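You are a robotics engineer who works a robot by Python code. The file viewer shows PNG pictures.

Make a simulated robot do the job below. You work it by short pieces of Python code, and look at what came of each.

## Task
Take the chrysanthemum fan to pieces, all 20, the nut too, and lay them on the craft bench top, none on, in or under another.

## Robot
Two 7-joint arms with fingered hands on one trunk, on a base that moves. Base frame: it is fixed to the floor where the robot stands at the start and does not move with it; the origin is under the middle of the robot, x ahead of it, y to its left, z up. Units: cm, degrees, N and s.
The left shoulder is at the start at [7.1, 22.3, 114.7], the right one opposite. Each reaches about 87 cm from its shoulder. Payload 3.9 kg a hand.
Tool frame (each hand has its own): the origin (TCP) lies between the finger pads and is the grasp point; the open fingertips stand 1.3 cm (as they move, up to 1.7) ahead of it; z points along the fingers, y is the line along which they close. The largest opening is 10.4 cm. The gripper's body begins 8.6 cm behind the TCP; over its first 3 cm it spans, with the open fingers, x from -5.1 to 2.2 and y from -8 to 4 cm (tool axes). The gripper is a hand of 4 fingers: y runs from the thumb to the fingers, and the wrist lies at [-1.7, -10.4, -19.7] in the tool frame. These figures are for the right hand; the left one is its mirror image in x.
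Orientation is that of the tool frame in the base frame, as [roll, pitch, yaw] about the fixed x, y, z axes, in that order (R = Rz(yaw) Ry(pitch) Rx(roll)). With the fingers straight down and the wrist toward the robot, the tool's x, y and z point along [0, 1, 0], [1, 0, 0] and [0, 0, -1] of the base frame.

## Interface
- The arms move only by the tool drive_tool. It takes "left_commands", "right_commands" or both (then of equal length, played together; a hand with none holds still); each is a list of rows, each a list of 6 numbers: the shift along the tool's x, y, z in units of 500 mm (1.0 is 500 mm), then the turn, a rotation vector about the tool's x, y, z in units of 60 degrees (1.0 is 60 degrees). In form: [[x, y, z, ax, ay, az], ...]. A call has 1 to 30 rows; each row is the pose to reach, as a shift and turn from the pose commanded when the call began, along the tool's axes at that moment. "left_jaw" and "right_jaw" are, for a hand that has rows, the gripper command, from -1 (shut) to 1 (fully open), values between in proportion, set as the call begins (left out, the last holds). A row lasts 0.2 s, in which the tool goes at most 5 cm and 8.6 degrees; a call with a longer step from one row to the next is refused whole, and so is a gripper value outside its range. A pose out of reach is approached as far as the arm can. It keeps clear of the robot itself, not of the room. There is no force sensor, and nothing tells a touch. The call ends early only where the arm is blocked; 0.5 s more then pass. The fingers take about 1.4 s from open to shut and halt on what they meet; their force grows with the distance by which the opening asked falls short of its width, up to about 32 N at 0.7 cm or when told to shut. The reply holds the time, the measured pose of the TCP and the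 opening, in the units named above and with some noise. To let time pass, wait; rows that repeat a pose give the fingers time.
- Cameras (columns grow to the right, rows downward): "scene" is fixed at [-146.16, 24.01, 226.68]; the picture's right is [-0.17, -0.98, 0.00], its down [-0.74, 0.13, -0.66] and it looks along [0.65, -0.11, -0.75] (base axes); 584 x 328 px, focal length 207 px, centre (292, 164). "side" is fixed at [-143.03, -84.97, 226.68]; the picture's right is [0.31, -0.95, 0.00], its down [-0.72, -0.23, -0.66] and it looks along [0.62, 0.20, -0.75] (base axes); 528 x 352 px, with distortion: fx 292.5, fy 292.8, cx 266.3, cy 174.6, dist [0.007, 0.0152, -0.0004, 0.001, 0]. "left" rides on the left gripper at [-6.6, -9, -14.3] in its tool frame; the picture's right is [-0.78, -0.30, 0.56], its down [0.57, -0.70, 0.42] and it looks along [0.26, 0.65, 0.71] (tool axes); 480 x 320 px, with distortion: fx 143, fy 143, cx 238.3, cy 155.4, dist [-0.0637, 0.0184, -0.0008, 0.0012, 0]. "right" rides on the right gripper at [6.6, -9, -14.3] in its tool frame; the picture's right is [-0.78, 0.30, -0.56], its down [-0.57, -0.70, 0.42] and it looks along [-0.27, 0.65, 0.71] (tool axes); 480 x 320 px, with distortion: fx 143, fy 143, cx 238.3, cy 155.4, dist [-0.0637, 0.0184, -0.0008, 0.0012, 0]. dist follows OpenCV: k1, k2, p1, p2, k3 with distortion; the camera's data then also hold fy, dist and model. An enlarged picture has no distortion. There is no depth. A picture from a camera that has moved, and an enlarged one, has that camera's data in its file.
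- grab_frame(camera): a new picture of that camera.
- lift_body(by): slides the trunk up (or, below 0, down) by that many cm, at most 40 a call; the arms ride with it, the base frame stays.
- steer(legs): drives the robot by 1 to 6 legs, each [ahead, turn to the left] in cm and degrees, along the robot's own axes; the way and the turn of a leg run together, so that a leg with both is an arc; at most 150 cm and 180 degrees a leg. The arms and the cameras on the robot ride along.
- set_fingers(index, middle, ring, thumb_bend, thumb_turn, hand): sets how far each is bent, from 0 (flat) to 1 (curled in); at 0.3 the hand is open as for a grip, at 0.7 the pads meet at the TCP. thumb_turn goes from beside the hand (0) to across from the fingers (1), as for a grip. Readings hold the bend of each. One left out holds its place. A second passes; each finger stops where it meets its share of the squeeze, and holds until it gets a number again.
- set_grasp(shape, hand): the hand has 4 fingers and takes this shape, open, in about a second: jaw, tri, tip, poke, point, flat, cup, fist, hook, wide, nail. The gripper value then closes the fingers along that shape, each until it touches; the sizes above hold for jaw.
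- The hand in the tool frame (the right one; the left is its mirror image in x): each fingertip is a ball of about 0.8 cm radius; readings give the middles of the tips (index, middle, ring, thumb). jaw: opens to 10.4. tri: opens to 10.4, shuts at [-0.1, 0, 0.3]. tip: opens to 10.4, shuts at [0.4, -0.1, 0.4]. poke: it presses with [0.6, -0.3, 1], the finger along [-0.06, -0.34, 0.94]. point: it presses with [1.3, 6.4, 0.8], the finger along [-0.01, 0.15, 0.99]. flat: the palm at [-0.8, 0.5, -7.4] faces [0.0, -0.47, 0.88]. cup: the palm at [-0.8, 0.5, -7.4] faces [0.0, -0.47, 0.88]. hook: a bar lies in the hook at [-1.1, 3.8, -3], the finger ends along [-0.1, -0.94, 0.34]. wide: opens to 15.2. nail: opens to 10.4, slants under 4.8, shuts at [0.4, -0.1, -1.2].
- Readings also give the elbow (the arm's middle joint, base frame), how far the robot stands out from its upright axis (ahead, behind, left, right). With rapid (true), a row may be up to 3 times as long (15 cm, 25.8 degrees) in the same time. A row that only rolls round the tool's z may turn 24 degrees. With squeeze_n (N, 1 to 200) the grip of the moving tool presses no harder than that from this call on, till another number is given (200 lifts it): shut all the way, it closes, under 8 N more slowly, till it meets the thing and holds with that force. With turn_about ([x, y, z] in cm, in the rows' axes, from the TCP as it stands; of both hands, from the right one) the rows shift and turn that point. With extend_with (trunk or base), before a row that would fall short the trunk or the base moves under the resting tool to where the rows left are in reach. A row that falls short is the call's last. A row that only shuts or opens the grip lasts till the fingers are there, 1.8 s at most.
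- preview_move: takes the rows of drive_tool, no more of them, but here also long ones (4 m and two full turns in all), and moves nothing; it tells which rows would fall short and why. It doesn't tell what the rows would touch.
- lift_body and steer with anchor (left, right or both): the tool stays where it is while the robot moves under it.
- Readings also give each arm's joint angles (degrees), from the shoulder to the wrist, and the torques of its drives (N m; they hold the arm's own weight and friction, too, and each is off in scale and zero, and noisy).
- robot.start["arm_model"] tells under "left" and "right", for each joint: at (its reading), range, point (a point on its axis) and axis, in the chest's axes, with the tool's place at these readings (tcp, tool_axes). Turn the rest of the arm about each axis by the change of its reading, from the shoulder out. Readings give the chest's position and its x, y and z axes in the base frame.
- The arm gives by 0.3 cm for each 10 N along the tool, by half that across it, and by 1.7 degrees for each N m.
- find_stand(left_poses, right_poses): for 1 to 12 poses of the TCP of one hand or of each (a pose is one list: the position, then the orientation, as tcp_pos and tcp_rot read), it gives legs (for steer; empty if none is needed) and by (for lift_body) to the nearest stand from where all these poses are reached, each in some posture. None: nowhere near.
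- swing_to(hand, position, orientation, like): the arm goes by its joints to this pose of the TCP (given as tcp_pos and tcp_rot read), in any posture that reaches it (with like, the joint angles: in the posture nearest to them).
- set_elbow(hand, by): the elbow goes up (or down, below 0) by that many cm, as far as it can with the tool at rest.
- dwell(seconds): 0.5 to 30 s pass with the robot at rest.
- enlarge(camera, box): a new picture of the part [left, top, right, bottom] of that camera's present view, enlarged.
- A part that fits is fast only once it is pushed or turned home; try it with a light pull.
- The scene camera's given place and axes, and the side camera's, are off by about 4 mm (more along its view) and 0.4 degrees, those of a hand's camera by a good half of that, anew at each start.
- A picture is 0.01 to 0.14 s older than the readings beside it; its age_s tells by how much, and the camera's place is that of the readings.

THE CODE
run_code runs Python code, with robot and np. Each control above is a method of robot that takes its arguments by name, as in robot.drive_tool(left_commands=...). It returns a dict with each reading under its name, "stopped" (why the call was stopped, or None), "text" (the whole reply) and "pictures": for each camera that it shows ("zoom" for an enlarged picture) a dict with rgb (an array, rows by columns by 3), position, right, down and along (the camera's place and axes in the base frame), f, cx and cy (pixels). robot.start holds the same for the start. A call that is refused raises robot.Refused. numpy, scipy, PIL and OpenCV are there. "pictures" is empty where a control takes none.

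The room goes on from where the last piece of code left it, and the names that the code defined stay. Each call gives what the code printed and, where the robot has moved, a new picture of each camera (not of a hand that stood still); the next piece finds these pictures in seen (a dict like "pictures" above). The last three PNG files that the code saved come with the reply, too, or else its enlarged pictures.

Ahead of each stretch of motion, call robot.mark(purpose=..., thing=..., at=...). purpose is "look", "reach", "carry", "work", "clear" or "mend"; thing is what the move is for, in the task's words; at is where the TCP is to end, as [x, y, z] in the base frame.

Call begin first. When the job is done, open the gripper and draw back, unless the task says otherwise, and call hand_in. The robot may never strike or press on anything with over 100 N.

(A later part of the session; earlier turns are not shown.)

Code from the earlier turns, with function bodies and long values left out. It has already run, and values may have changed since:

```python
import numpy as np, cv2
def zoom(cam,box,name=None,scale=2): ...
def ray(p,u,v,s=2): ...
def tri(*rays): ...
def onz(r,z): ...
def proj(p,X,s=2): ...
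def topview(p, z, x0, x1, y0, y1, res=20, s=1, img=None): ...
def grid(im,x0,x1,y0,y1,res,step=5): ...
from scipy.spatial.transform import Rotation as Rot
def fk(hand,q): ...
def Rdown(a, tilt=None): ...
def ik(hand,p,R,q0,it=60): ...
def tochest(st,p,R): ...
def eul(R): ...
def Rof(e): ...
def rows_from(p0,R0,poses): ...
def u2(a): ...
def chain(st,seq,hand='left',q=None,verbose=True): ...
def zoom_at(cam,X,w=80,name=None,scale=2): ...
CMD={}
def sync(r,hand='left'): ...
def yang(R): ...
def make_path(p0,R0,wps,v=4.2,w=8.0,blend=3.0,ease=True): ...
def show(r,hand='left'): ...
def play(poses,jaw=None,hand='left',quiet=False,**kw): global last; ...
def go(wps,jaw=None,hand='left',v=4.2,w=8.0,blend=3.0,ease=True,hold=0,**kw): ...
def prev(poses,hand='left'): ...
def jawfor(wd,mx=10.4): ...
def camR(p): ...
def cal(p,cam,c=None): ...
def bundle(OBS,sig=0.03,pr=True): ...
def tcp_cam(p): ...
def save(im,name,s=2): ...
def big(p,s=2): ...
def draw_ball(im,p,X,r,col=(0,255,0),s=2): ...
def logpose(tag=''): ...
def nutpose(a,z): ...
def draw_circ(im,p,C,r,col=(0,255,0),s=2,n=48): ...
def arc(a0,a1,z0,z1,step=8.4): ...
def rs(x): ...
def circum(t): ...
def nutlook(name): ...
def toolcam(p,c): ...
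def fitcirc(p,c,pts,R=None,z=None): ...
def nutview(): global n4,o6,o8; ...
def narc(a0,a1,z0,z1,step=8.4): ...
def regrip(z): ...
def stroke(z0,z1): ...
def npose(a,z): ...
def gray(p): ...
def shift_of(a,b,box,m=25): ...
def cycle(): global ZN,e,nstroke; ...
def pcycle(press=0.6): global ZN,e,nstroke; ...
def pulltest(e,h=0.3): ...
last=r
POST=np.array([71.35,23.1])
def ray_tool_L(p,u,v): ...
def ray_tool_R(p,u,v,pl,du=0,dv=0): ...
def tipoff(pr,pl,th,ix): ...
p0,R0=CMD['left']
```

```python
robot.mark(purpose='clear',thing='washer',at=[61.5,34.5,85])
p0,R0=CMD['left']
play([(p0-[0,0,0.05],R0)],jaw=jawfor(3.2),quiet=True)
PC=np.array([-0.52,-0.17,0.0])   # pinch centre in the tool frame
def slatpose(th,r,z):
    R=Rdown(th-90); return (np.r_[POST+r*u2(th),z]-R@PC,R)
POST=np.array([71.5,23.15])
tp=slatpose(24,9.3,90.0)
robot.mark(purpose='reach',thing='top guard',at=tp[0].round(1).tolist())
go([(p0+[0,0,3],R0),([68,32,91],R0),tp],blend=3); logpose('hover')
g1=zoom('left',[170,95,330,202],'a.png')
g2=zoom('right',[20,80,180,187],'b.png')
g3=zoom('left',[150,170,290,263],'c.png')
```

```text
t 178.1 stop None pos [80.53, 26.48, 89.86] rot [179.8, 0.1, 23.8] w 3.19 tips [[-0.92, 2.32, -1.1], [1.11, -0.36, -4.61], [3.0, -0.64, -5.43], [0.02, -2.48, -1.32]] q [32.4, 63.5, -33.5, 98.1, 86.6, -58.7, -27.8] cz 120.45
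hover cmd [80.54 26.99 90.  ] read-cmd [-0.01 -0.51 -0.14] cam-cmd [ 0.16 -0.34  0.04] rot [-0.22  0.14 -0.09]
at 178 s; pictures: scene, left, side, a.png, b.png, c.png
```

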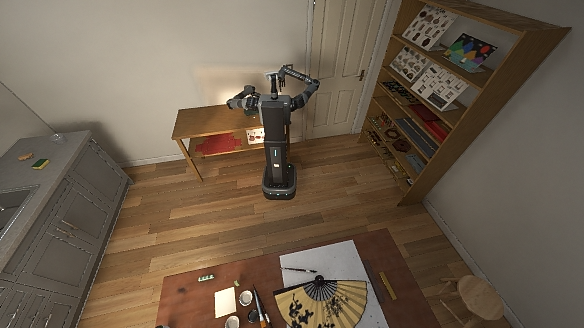

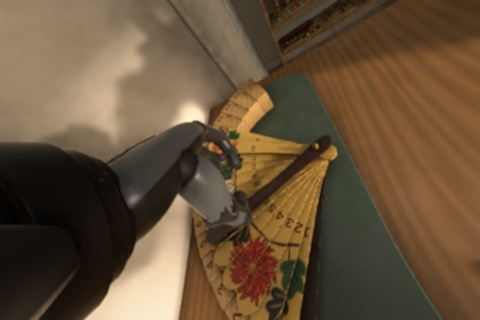

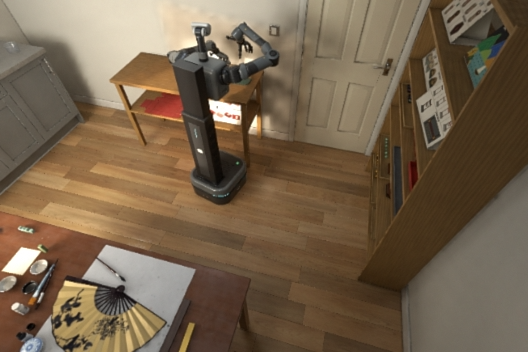

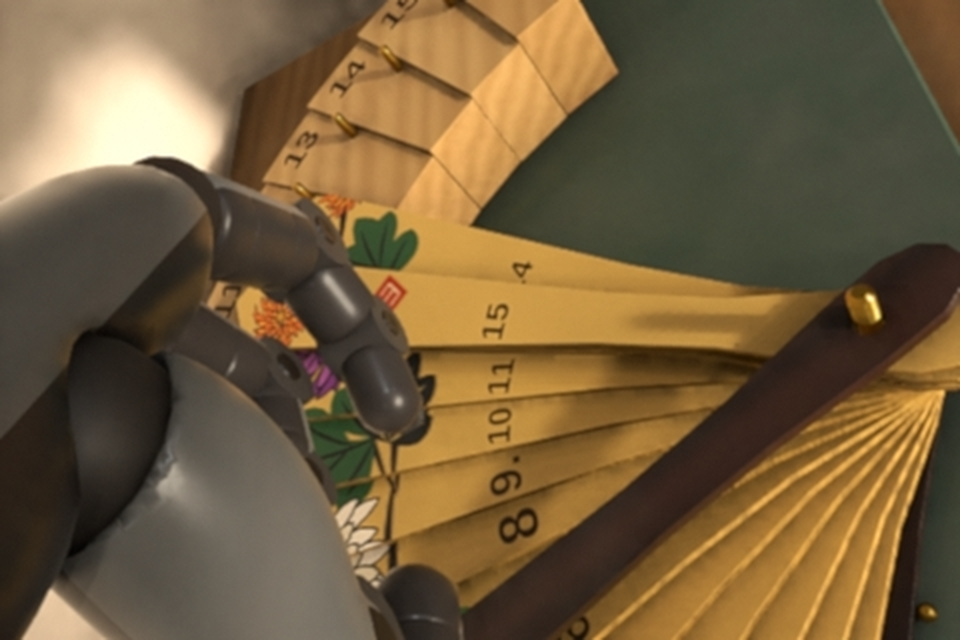

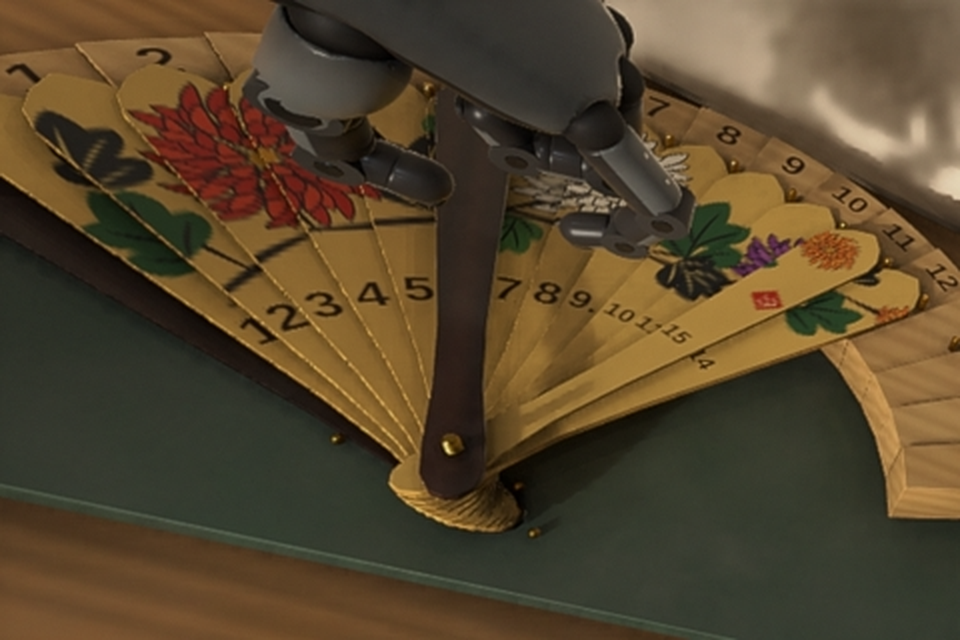

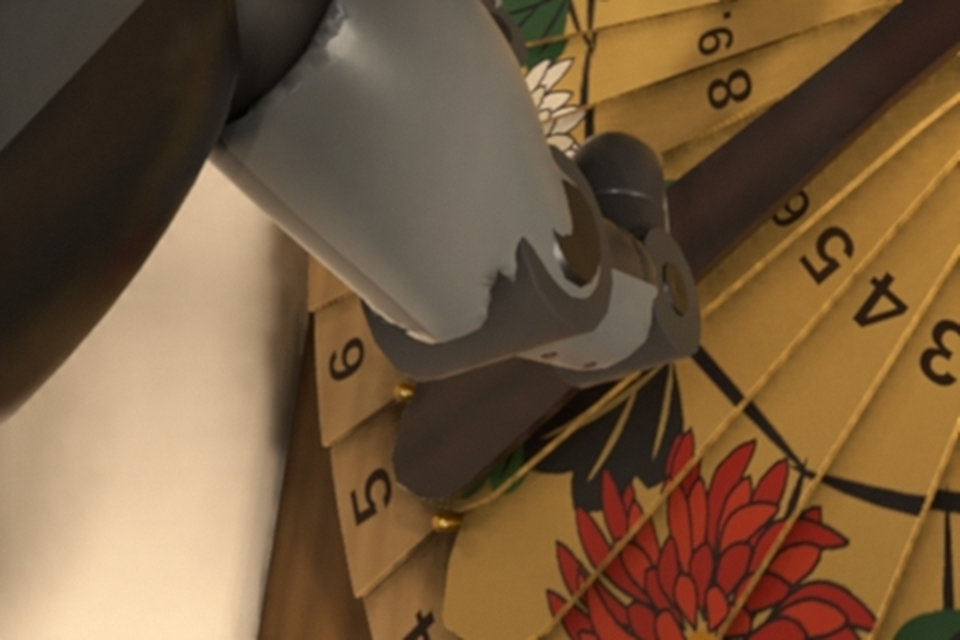

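```python
g4=zoom('left',[230,135,335,205],'a.png')
g5=zoom('right',[70,95,130,170],'b.png')
```

```text
at 178 s; pictures: a.png, b.png
```

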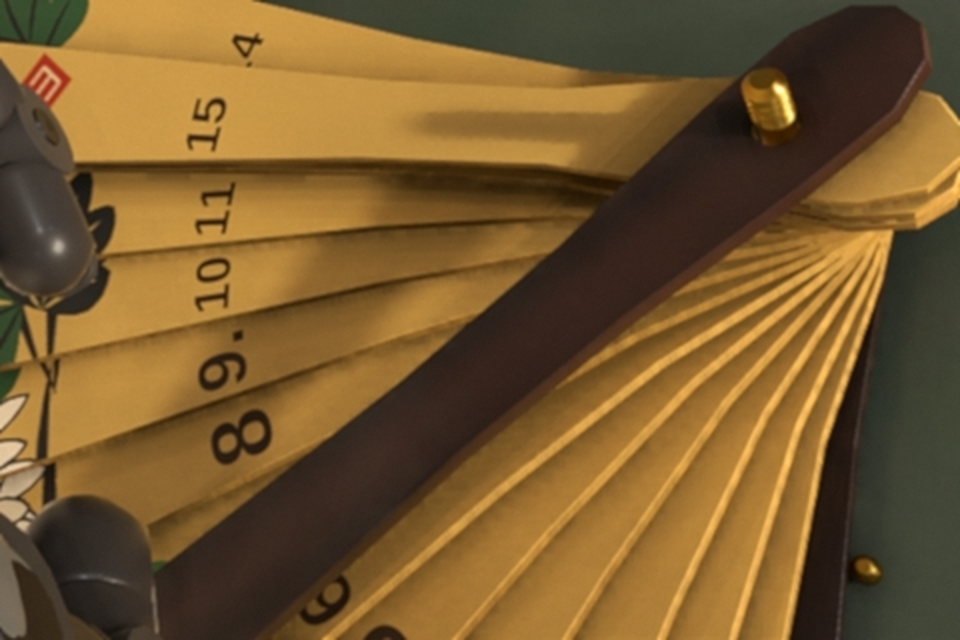

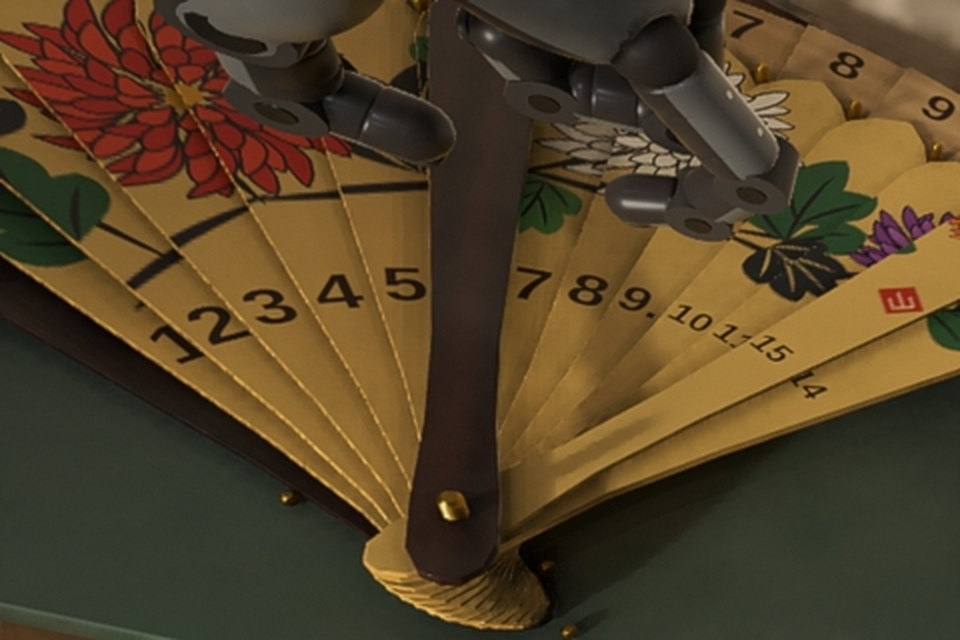

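```python
off=tipoff(g5,g4,(455,139),(606,199)); print(off); off=off[0]
def RL(p,u,v): return ray_tool_L(p,u,v)
def line_plane(rl,ra,rb):
    o,d=rl; n=np.cross(ra[1],rb[1]); return (o+d*((ra[0]-o)@n)/(d@n)).round(2)
RR=lambda u,v: ray_tool_R(g5,u,v,g4,*off)
print('post top',tri(RL(g4,760,77),RR(448,497)),'ballC',tri(RL(g4,866,569),RR(289,497)),'dot9',tri(RL(g4,238,336),RR(650,313)))
for uv in [(160,570),(300,458),(400,383)]: print('idx edge',line_plane(RL(g4,*uv),RR(527,160),RR(503,310)))
for uv in [(270,618),(400,502),(500,418)]: print('th edge',line_plane(RL(g4,*uv),RR(430,180),RR(433,330)))
print('hole',RL(g4,776,125),tri(RL(g4,776,125),RR(455,511)))
```

```text
(array([ 0.71377571, 16.94600001]), array([-5., 16.]), array([ 6., 18.]))
post top (array([-9.8 , -0.72,  0.91]), [0.01, 0.01]) ballC (array([-7.49, -4.87,  6.26]), [0.0, 0.0]) dot9 (array([-1.52,  2.24,  3.94]), [0.1, 0.1])
idx edge [ 0.99 -1.    3.3 ]
idx edge [-1.96 -0.84  2.87]
idx edge [-3.83 -0.76  2.68]
th edge [-0.48 -2.62  3.02]
th edge [-3.   -2.21  2.8 ]
th edge [-4.78 -1.94  2.74]
hole (array([ -6.67273071,  -9.1116865 , -14.19981511]), array([-0.16656189,  0.45005918,  0.87732769])) (array([-9.72, -0.78,  1.98]), [0.04, 0.04])
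at 178 s; pictures: none, as the robot has not moved
```

```python
NZ=-0.48
def grip_pose(H,M,zn,r=9.0):
    p0,R0=CMD['left']; e=np.array(M[:2])-H[:2]; e/=np.linalg.norm(e)
    G=np.r_[np.array(H[:2])+r*e,zn]
    R1=R0@Rot.from_euler('z',np.arctan2(e[1],e[0])).as_matrix()
    return p0+R0@G-R1@(PC+[0,0,NZ]),R1
gp=grip_pose(np.array([-9.72,-0.78]),[-0.5,-1.77],3.33); print(gp[0],yang(gp[1])+90)
robot.mark(purpose='reach',thing='top guard',at=gp[0].round(1).tolist())
go([(gp[0]+[0,0,2.0],gp[1]),(gp[0],gp[1],1.0)],blend=0.6,v=2); logpose('at guard')
g4=zoom('left',[205,125,325,205],'a.png')
g5=zoom('right',[70,95,130,170],'b.png')
```

```text
[79.66242719 28.37940603 86.19      ] 30.12866845239688
t 179.5 stop None pos [79.61, 28.05, 86.14] rot [179.8, -0.3, 29.9] w 3.19 tips [[-0.92, 2.32, -1.1], [1.11, -0.36, -4.61], [3.0, -0.64, -5.43], [0.02, -2.48, -1.32]] q [26.9, 64.8, -35.2, 100.2, 81.2, -51.2, -22.1] cz 120.78
at guard cmd [79.66 28.38 86.19] read-cmd [-0.05 -0.33 -0.05] cam-cmd [ 0.11 -0.29  0.01] rot [-0.3  -0.25 -0.17]
at 179 s; pictures: scene, left, side, a.png, b.png
```

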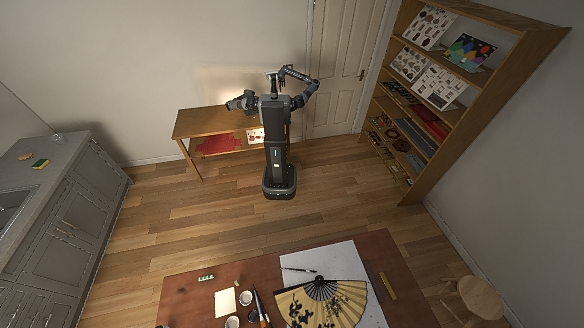

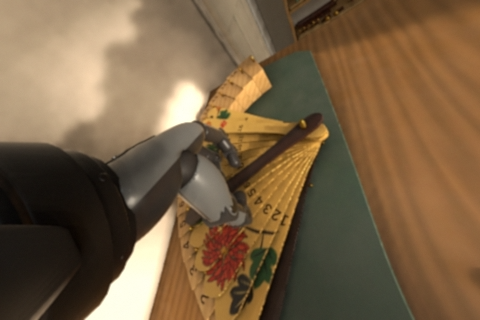

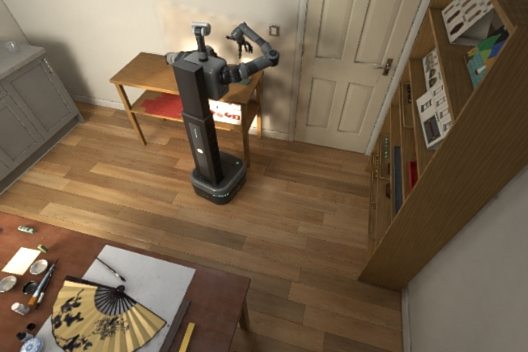

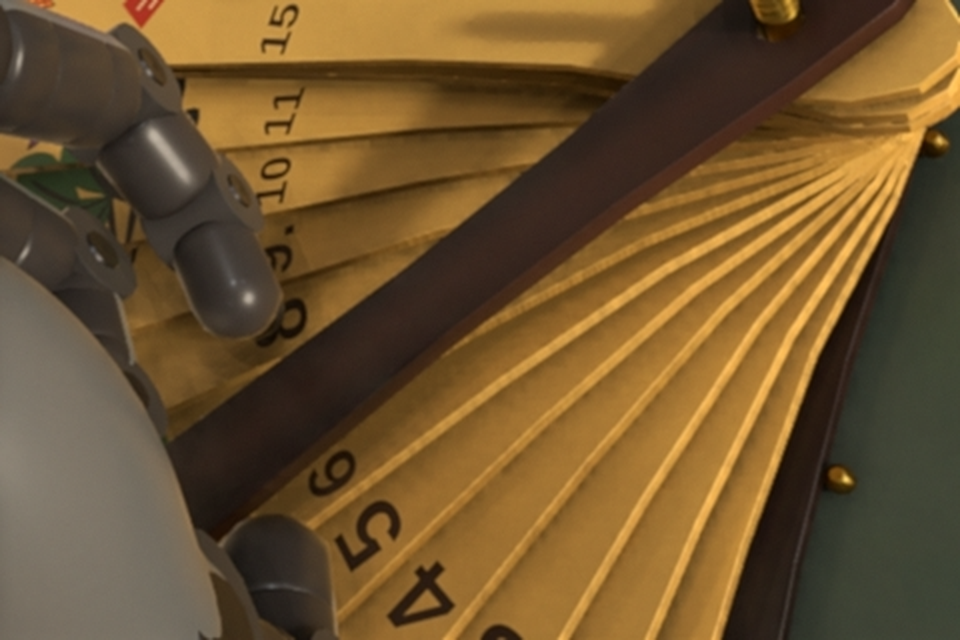

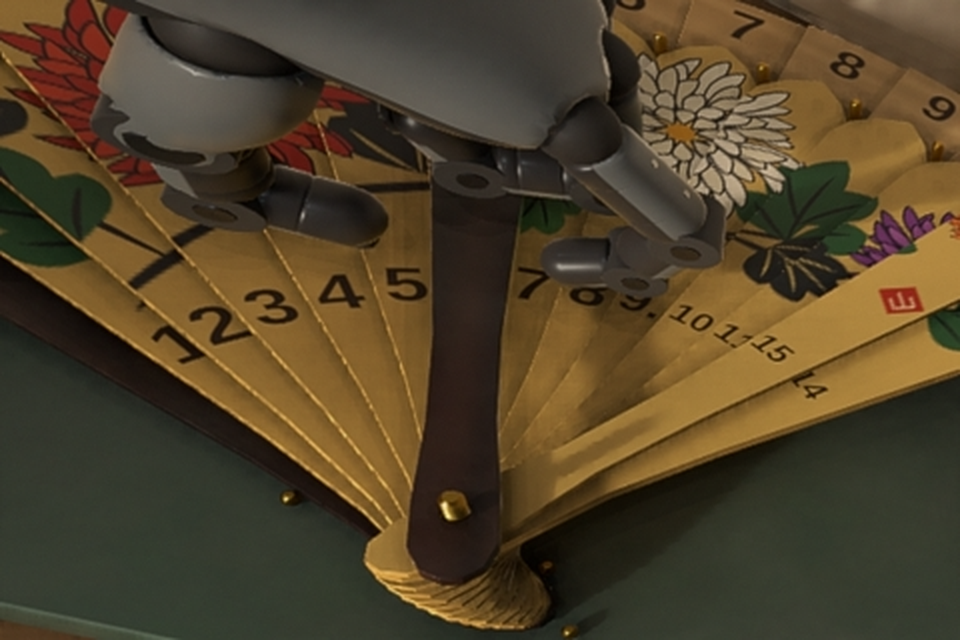

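```python
off=tipoff(g5,g4,(388,222),(542,260)); print(off); off=off[0]
for uv in [(200,420),(300,348),(430,247)]: print('idx edge',line_plane(RL(g4,*uv),RR(527,160),RR(503,310)))
play([CMD['left']]*2,jaw=-1,squeeze_n=5); logpose('pinch')
g4=zoom('left',[205,105,335,192],'a.png')
g5=zoom('right',[70,95,130,170],'b.png')
```

```text
(array([-4.09459251, 10.76318646]), array([-10.,  13.]), array([2., 8.]))
idx edge [ 0.69  0.9  -0.43]
idx edge [-1.51  0.77 -0.68]
idx edge [-4.16  0.63 -1.1 ]
t 181.4 stop None pos [79.59, 28.04, 86.14] rot [179.7, -0.2, 29.9] w 1.34 tips [[-0.78, 1.16, -1.15], [1.15, -0.4, -5.22], [2.94, -0.7, -6.11], [-0.12, -1.83, -1.31]] q [26.9, 64.8, -35.2, 100.2, 81.1, -51.2, -21.9] cz 120.78
pinch cmd [79.66 28.38 86.19] read-cmd [-0.07 -0.34 -0.05] cam-cmd [ 0.04 -0.31  0.09] rot [-0.27 -0.3   0.  ]
at 181 s; pictures: scene, left, side, a.png, b.png
```

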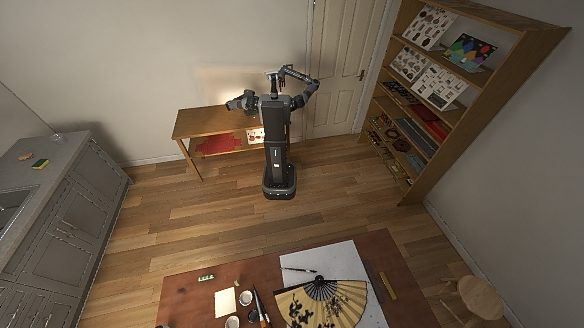

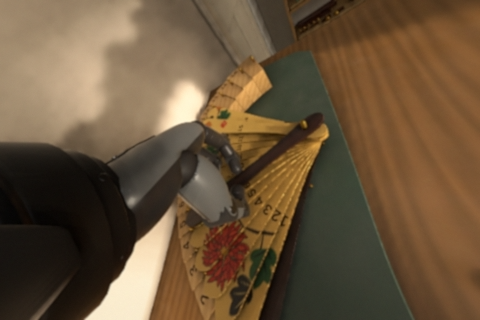

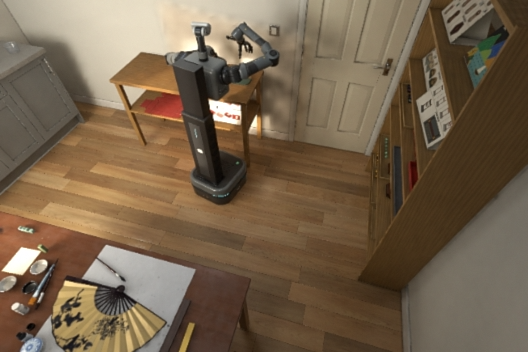

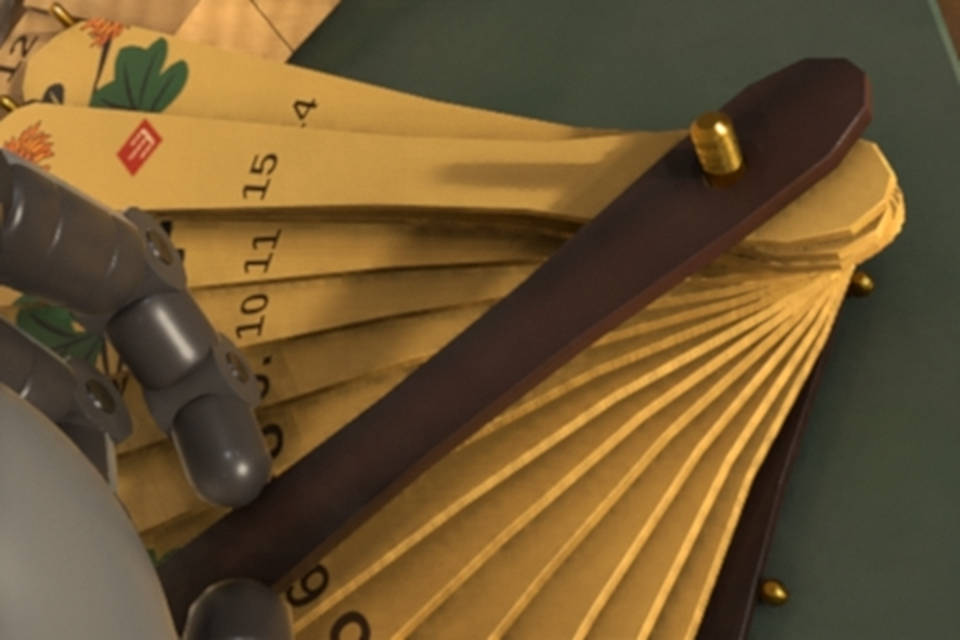

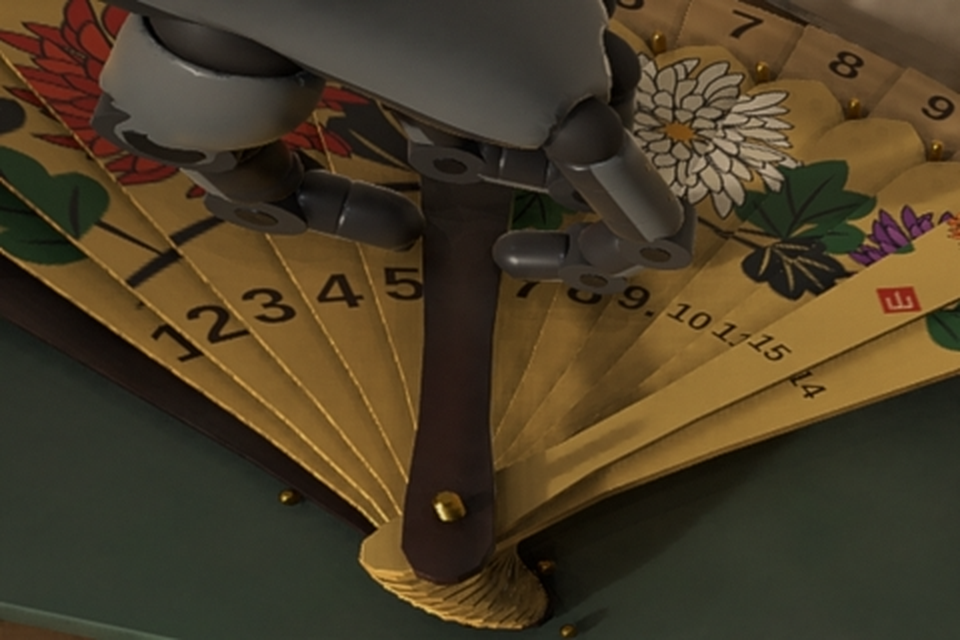

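```python
robot.mark(purpose='carry',thing='top guard',at=[47,85,82])
p0,R0=CMD['left']
play([(p0+[0,0,h],R0) for h in (0.5,1.2,2.0,2.8,3.5)]); logpose('lift')
g4=zoom('left',[205,105,335,192],'a.png')
g5=zoom('right',[70,95,130,170],'b.png')
```

```text
t 182.9 stop None pos [79.62, 28.07, 89.59] rot [179.7, -0.2, 29.9] w 1.36 tips [[-0.75, 1.31, -1.12], [1.09, -0.37, -5.5], [2.96, -0.56, -6.19], [-0.12, -1.83, -1.31]] q [27.8, 67.5, -32.8, 103.0, 83.1, -53.9, -20.1] cz 120.77
lift cmd [79.66 28.38 89.69] read-cmd [-0.04 -0.31 -0.1 ] cam-cmd [ 0.02 -0.24  0.08] rot [-0.15 -0.32 -0.01]
at 184 s; pictures: scene, left, side, a.png, b.png
```

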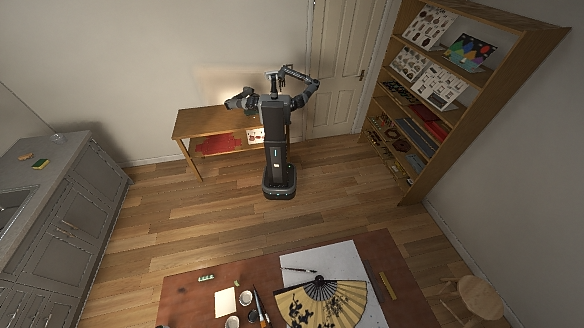

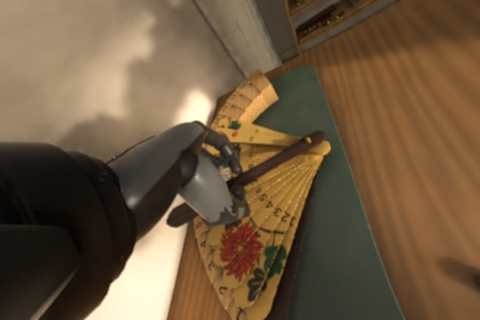

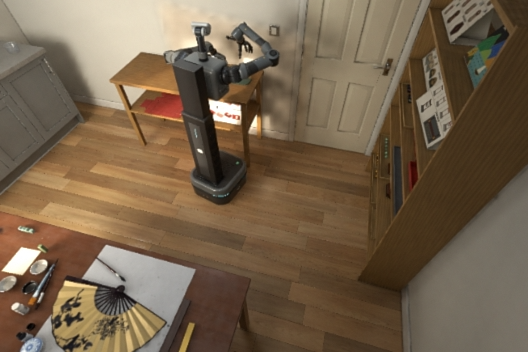

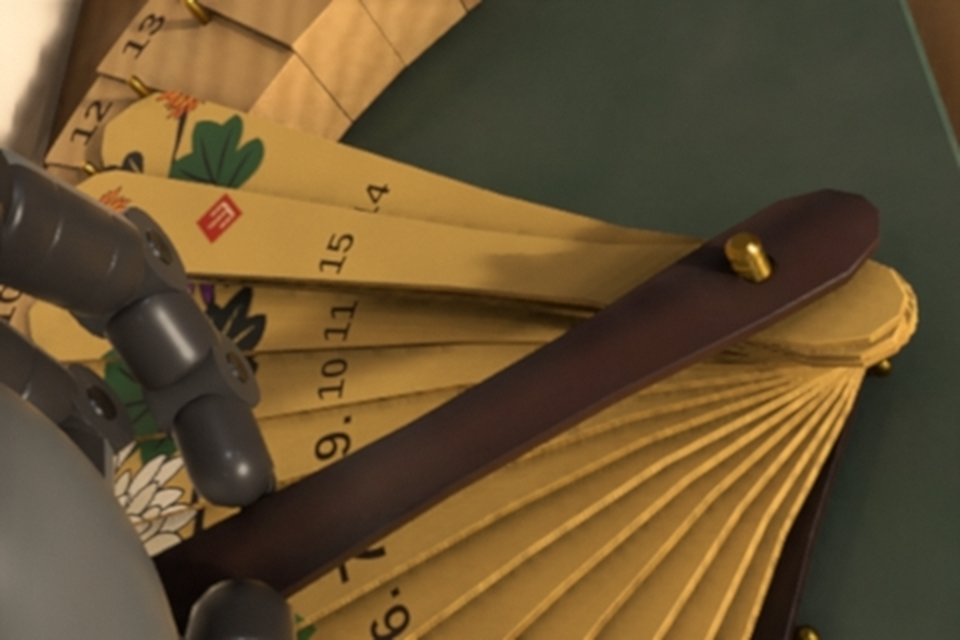

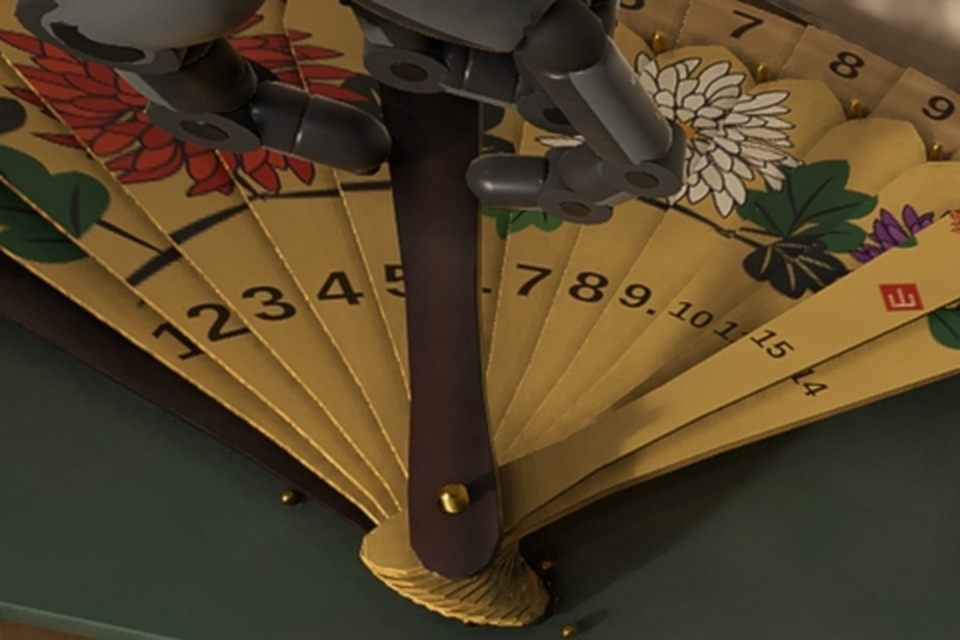

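```python
robot.mark(purpose='mend',thing='grip the top guard nearer the post',at=[76.2,26.4,86.3])
p1,R1=gp
play([(p1+[0,0,h],R1) for h in (2.7,1.7,0.8,0.1)],quiet=True)
pn=p1+R1@np.array([-4.0,-0.05,-0.12])
play([CMD['left']],jaw=jawfor(2.9),quiet=True)
play([(p1+R1@np.array([-1.2,0,-0.3]),R1),(p1+R1@np.array([-3.0,0,-0.3]),R1),(pn,R1),(pn,R1)]); logpose('near')
g4=zoom('left',[205,125,315,198],'a.png')
g5=zoom('right',[70,105,130,180],'b.png')
```

```text
t 187.4 stop None pos [76.27, 26.17, 86.22] rot [179.7, -0.2, 30.1] w 3.02 tips [[-0.92, 2.11, -1.16], [1.1, -0.37, -4.64], [2.91, -0.69, -5.52], [0.02, -2.36, -1.41]] q [22.8, 66.7, -35.1, 108.7, 75.6, -49.4, -14.7] cz 120.77
near cmd [76.18 26.41 86.31] read-cmd [ 0.09 -0.24 -0.09] cam-cmd [ 0.33 -0.23 -0.02] rot [-0.28 -0.41 -0.07]
at 187 s; pictures: scene, left, side, a.png, b.png
```

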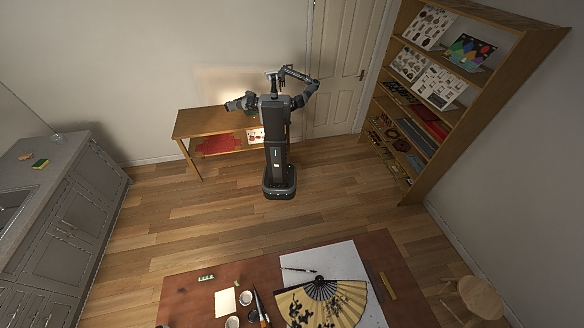

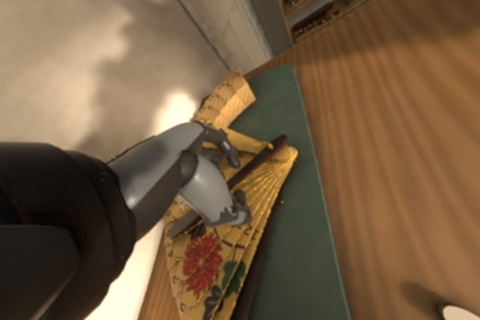

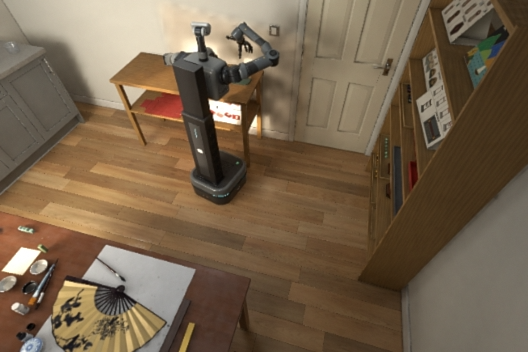

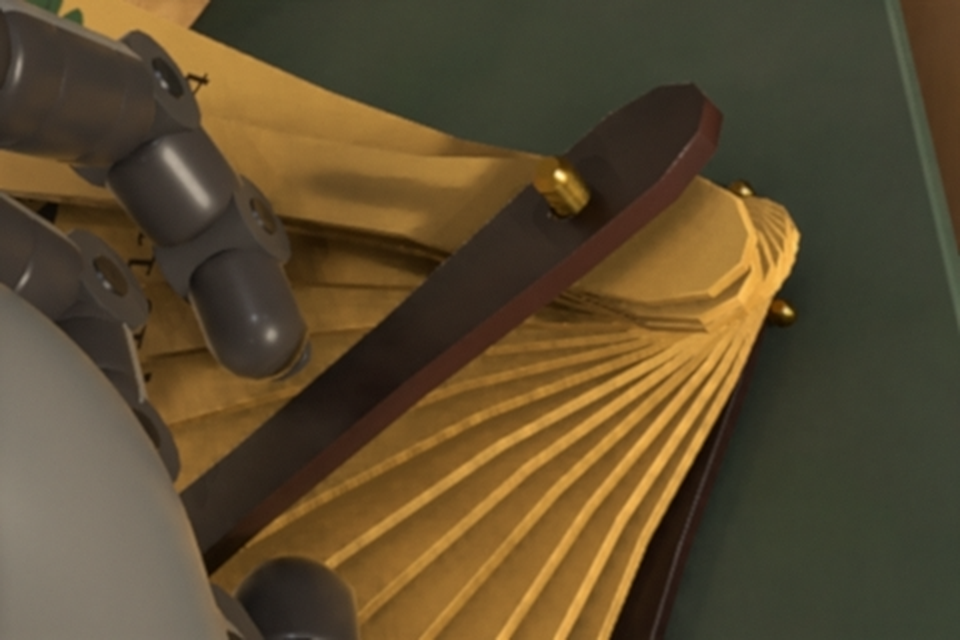

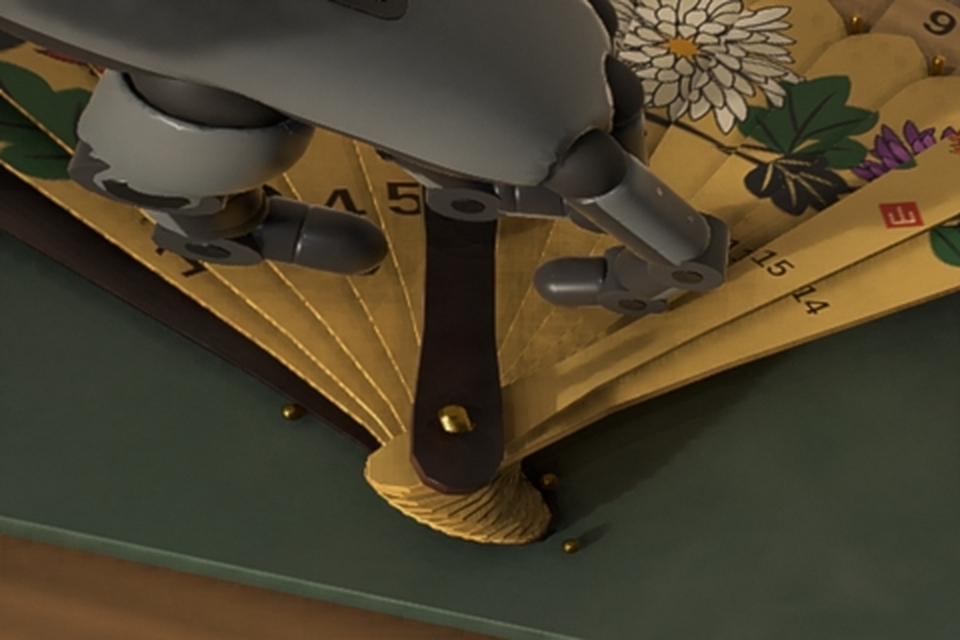

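```python
off=tipoff(g5,g4,(387,247),(534,279)); print(off); off=off[0]
for uv in [(200,478),(300,392),(400,305)]: print('idx edge',line_plane(RL(g4,*uv),RR(497,240),RR(495,310)))
for uv in [(240,523),(320,455),(420,371)]: print('th edge',line_plane(RL(g4,*uv),RR(425,240),RR(424,310)))
print('post top',tri(RL(g4,546,172),RR(449,412)),'hole',tri(RL(g4,568,201),RR(458,424)))
```

```text
(array([-3.00732831, 10.83442632]), array([-11.,  14.]), array([5., 8.]))
idx edge [ 0.83  0.54 -0.83]
idx edge [-1.25  0.58 -1.12]
idx edge [-3.17  0.61 -1.4 ]
th edge [ 0.15 -0.82 -1.36]
th edge [-1.37 -0.76 -1.56]
th edge [-3.13 -0.69 -1.77]
post top (array([-5.84, -0.  , -2.68]), [0.04, 0.04]) hole (array([-5.82,  0.05, -1.9 ]), [0.04, 0.04])
at 187 s; pictures: none, as the robot has not moved
```

```python
p0,R0=CMD['left']
play([(p0+[0,0,0.33],R0)],quiet=True)
play([CMD['left']]*2,jaw=-1,squeeze_n=10); logpose('pinch')
ga=zoom('left',[205,125,315,198])
robot.mark(purpose='carry',thing='top guard',at=[47,85,82])
p0,R0=CMD['left']
play([(p0+[0,0,h],R0) for h in (0.4,0.9,1.5,2.1)]); logpose('lift')
g4=zoom('left',[205,125,315,198])
save(np.hstack([big(ga)[:,100:900],big(g4)[:,100:900]]),'a.png')
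g5=zoom('right',[70,105,130,180],'b.png')
```

```text
t 189.5 stop None pos [76.28, 26.08, 86.56] rot [179.6, -0.2, 30.1] w 1.05 tips [[-0.85, 0.9, -1.23], [1.11, -0.38, -4.98], [3.01, -0.71, -5.76], [-0.01, -1.62, -1.49]] q [22.8, 67.1, -34.7, 109.1, 75.9, -49.7, -14.4] cz 120.78
pinch cmd [76.18 26.41 86.64] read-cmd [ 0.1  -0.33 -0.08] cam-cmd [ 0.15 -0.4   0.  ] rot [-0.26 -0.34  0.06]
t 191.2 stop None pos [76.16, 26.12, 88.61] rot [179.6, -0.2, 30.1] w 0.6 tips [[-0.82, 0.98, -1.08], [1.07, -0.13, -5.77], [3.0, -0.47, -6.43], [-0.12, -1.41, -1.3]] q [23.2, 68.9, -33.1, 111.1, 77.4, -51.2, -13.3] cz 120.78
lift cmd [76.18 26.41 88.74] read-cmd [-0.02 -0.29 -0.13] cam-cmd [ 0.06 -0.34  0.  ] rot [-0.26 -0.4   0.  ]
at 191 s; pictures: scene, left, side, a.png, b.png
```

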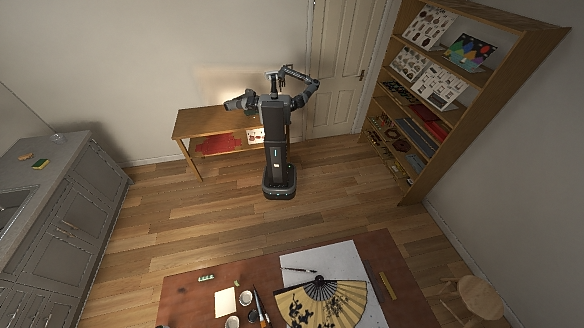

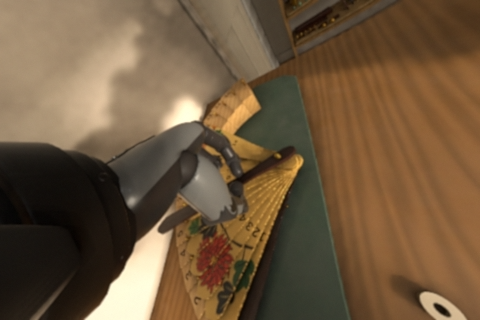

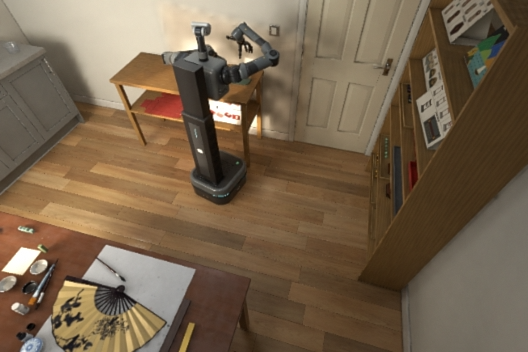

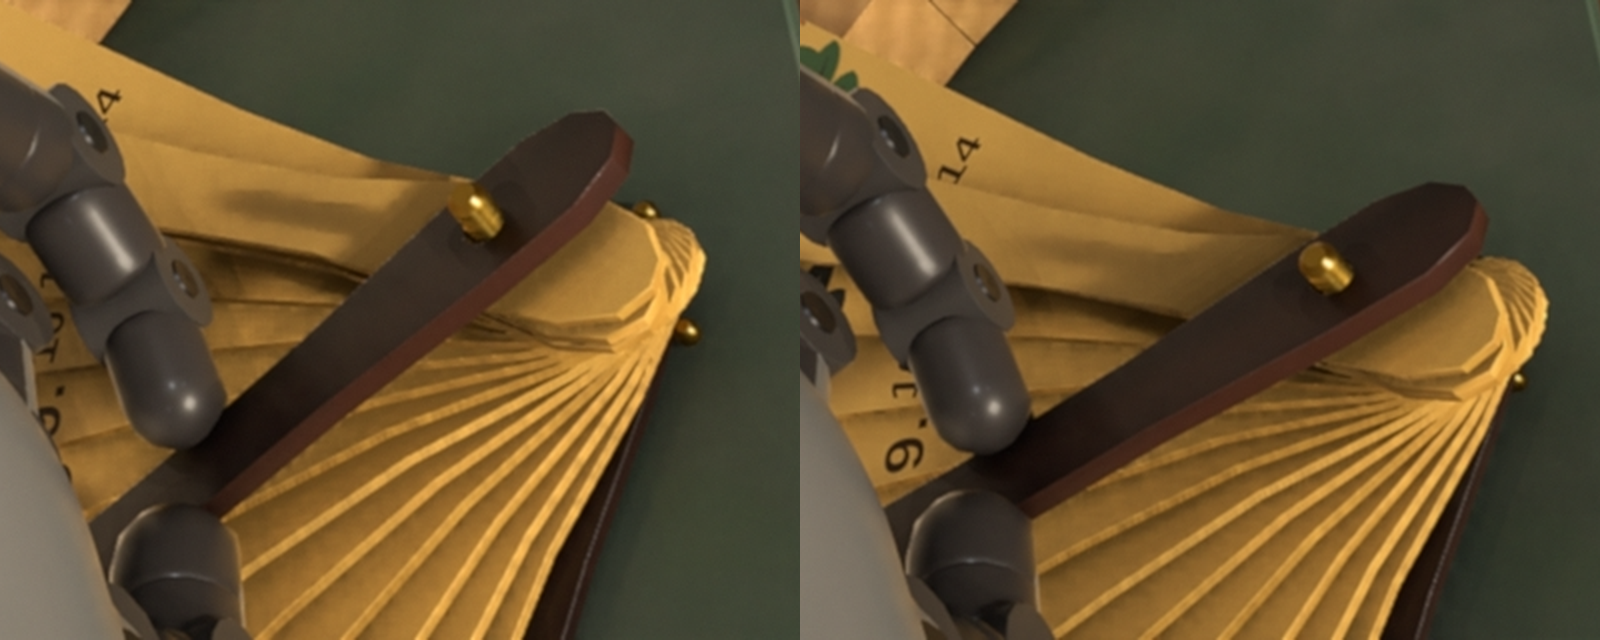

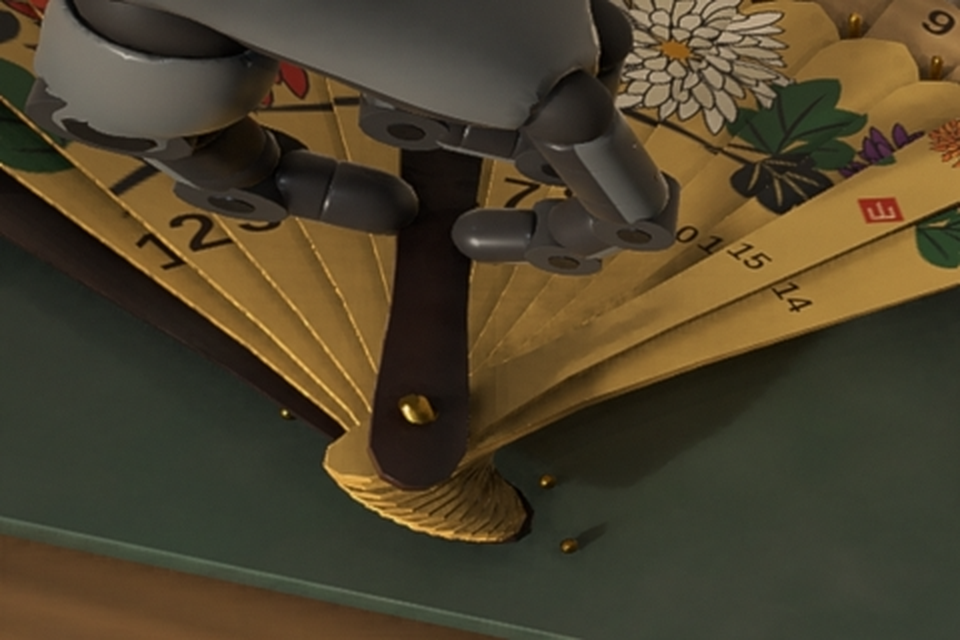

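```python
def about(pose,pt_tool,rv_tool,shift_world=(0,0,0)):
    p,R=pose; R1=R@Rot.from_rotvec(np.radians(rv_tool)).as_matrix()
    return p+R@np.array(pt_tool)-R1@np.array(pt_tool)+np.array(shift_world),R1
GP=np.array([-0.47,-0.2,-0.75])
robot.mark(purpose='mend',thing='seat the stack and level the top guard',at=[76.2,26.4,87.3])
P0=CMD['left']
play([about(P0,GP,[0,0,-3],[0,0,-0.1]),about(P0,GP,[0,0,-6.0],[0,0,-0.4]),about(P0,GP,[0,0,-6.0],[0,0,-0.9]),about(P0,GP,[0,0,-6.0],[0,0,-1.4])]); logpose('seat')
g4=zoom('left',[205,125,315,198],'a.png')
g5=zoom('right',[70,105,130,180],'b.png')
```

```text
t 192.4 stop None pos [76.11, 26.24, 87.27] rot [179.6, -0.1, 35.8] w 0.5 tips [[-0.79, 0.86, -1.15], [1.07, -0.13, -5.77], [3.0, -0.47, -6.43], [0.03, -1.38, -1.35]] q [21.1, 68.2, -34.0, 112.0, 70.3, -48.8, -5.0] cz 120.78
seat cmd [76.17 26.47 87.34] read-cmd [-0.06 -0.23 -0.07] cam-cmd [-0.14 -0.17  0.14] rot [-0.3  -0.24 -0.34]
at 193 s; pictures: scene, left, side, a.png, b.png
```

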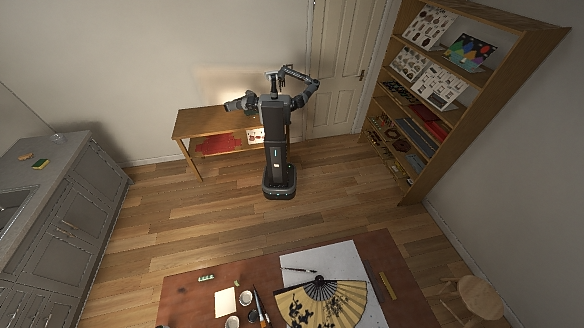

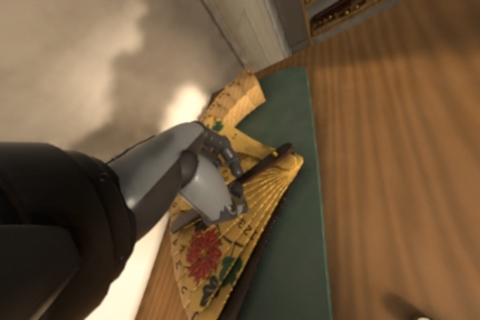

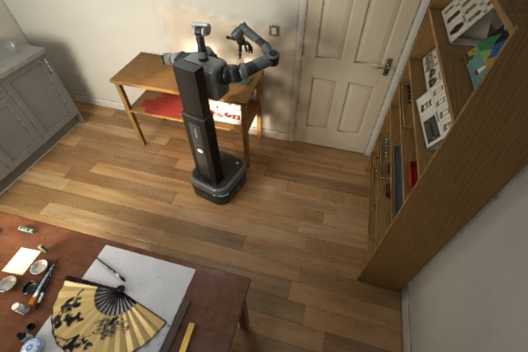

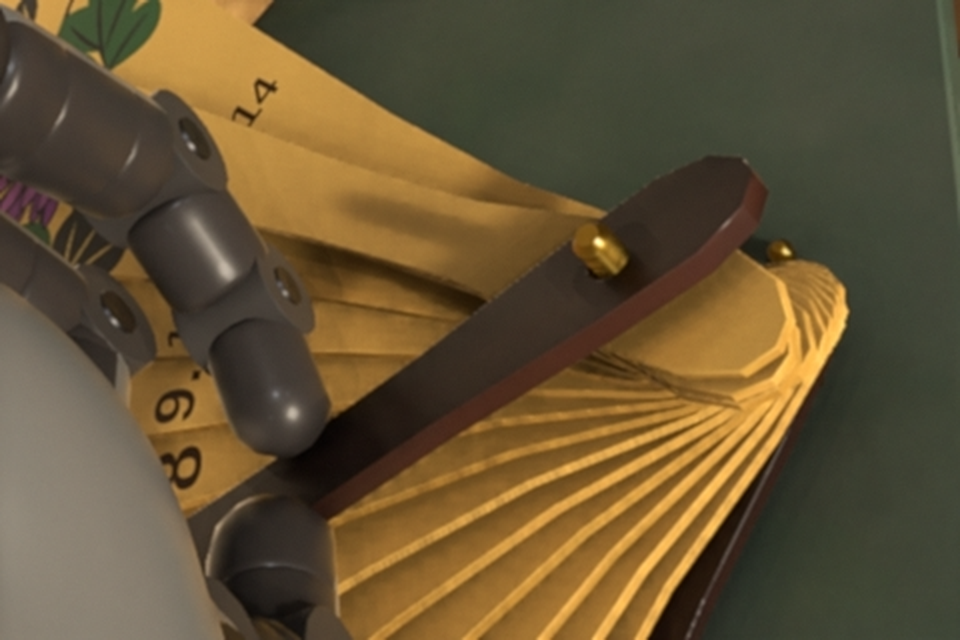

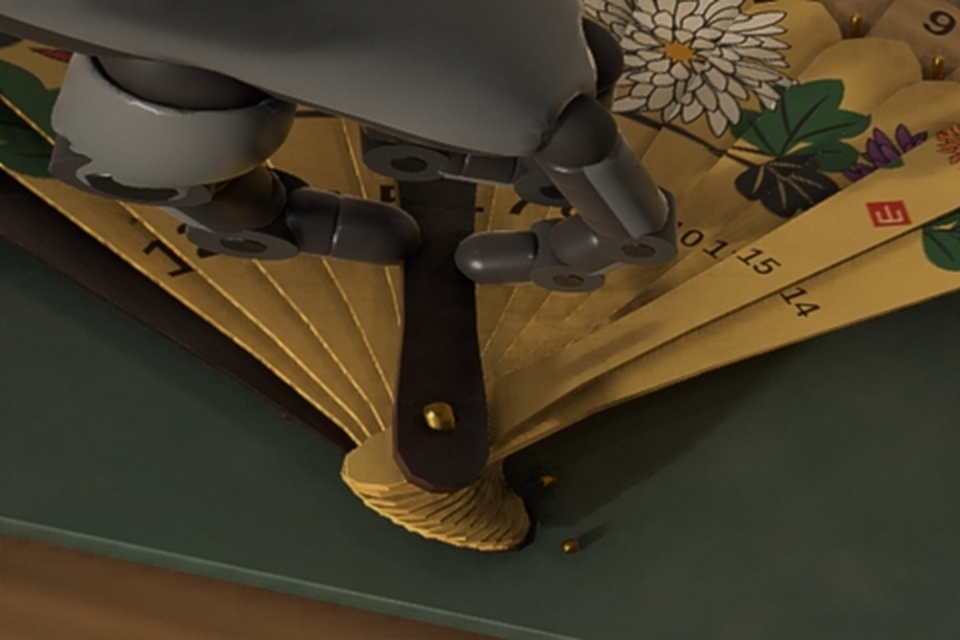

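```python
a=zoom('right',[70,105,130,180],'a.png'); b=zoom('right',[0,70,200,203],'b.png'); c=zoom('left',[120,60,360,220],'c.png')
print(a['rgb'].shape,b['rgb'].shape,c['rgb'].shape)
```

```text
(320, 480, 3) (320, 480, 3) (320, 480, 3)
at 193 s; pictures: a.png, b.png, c.png
```

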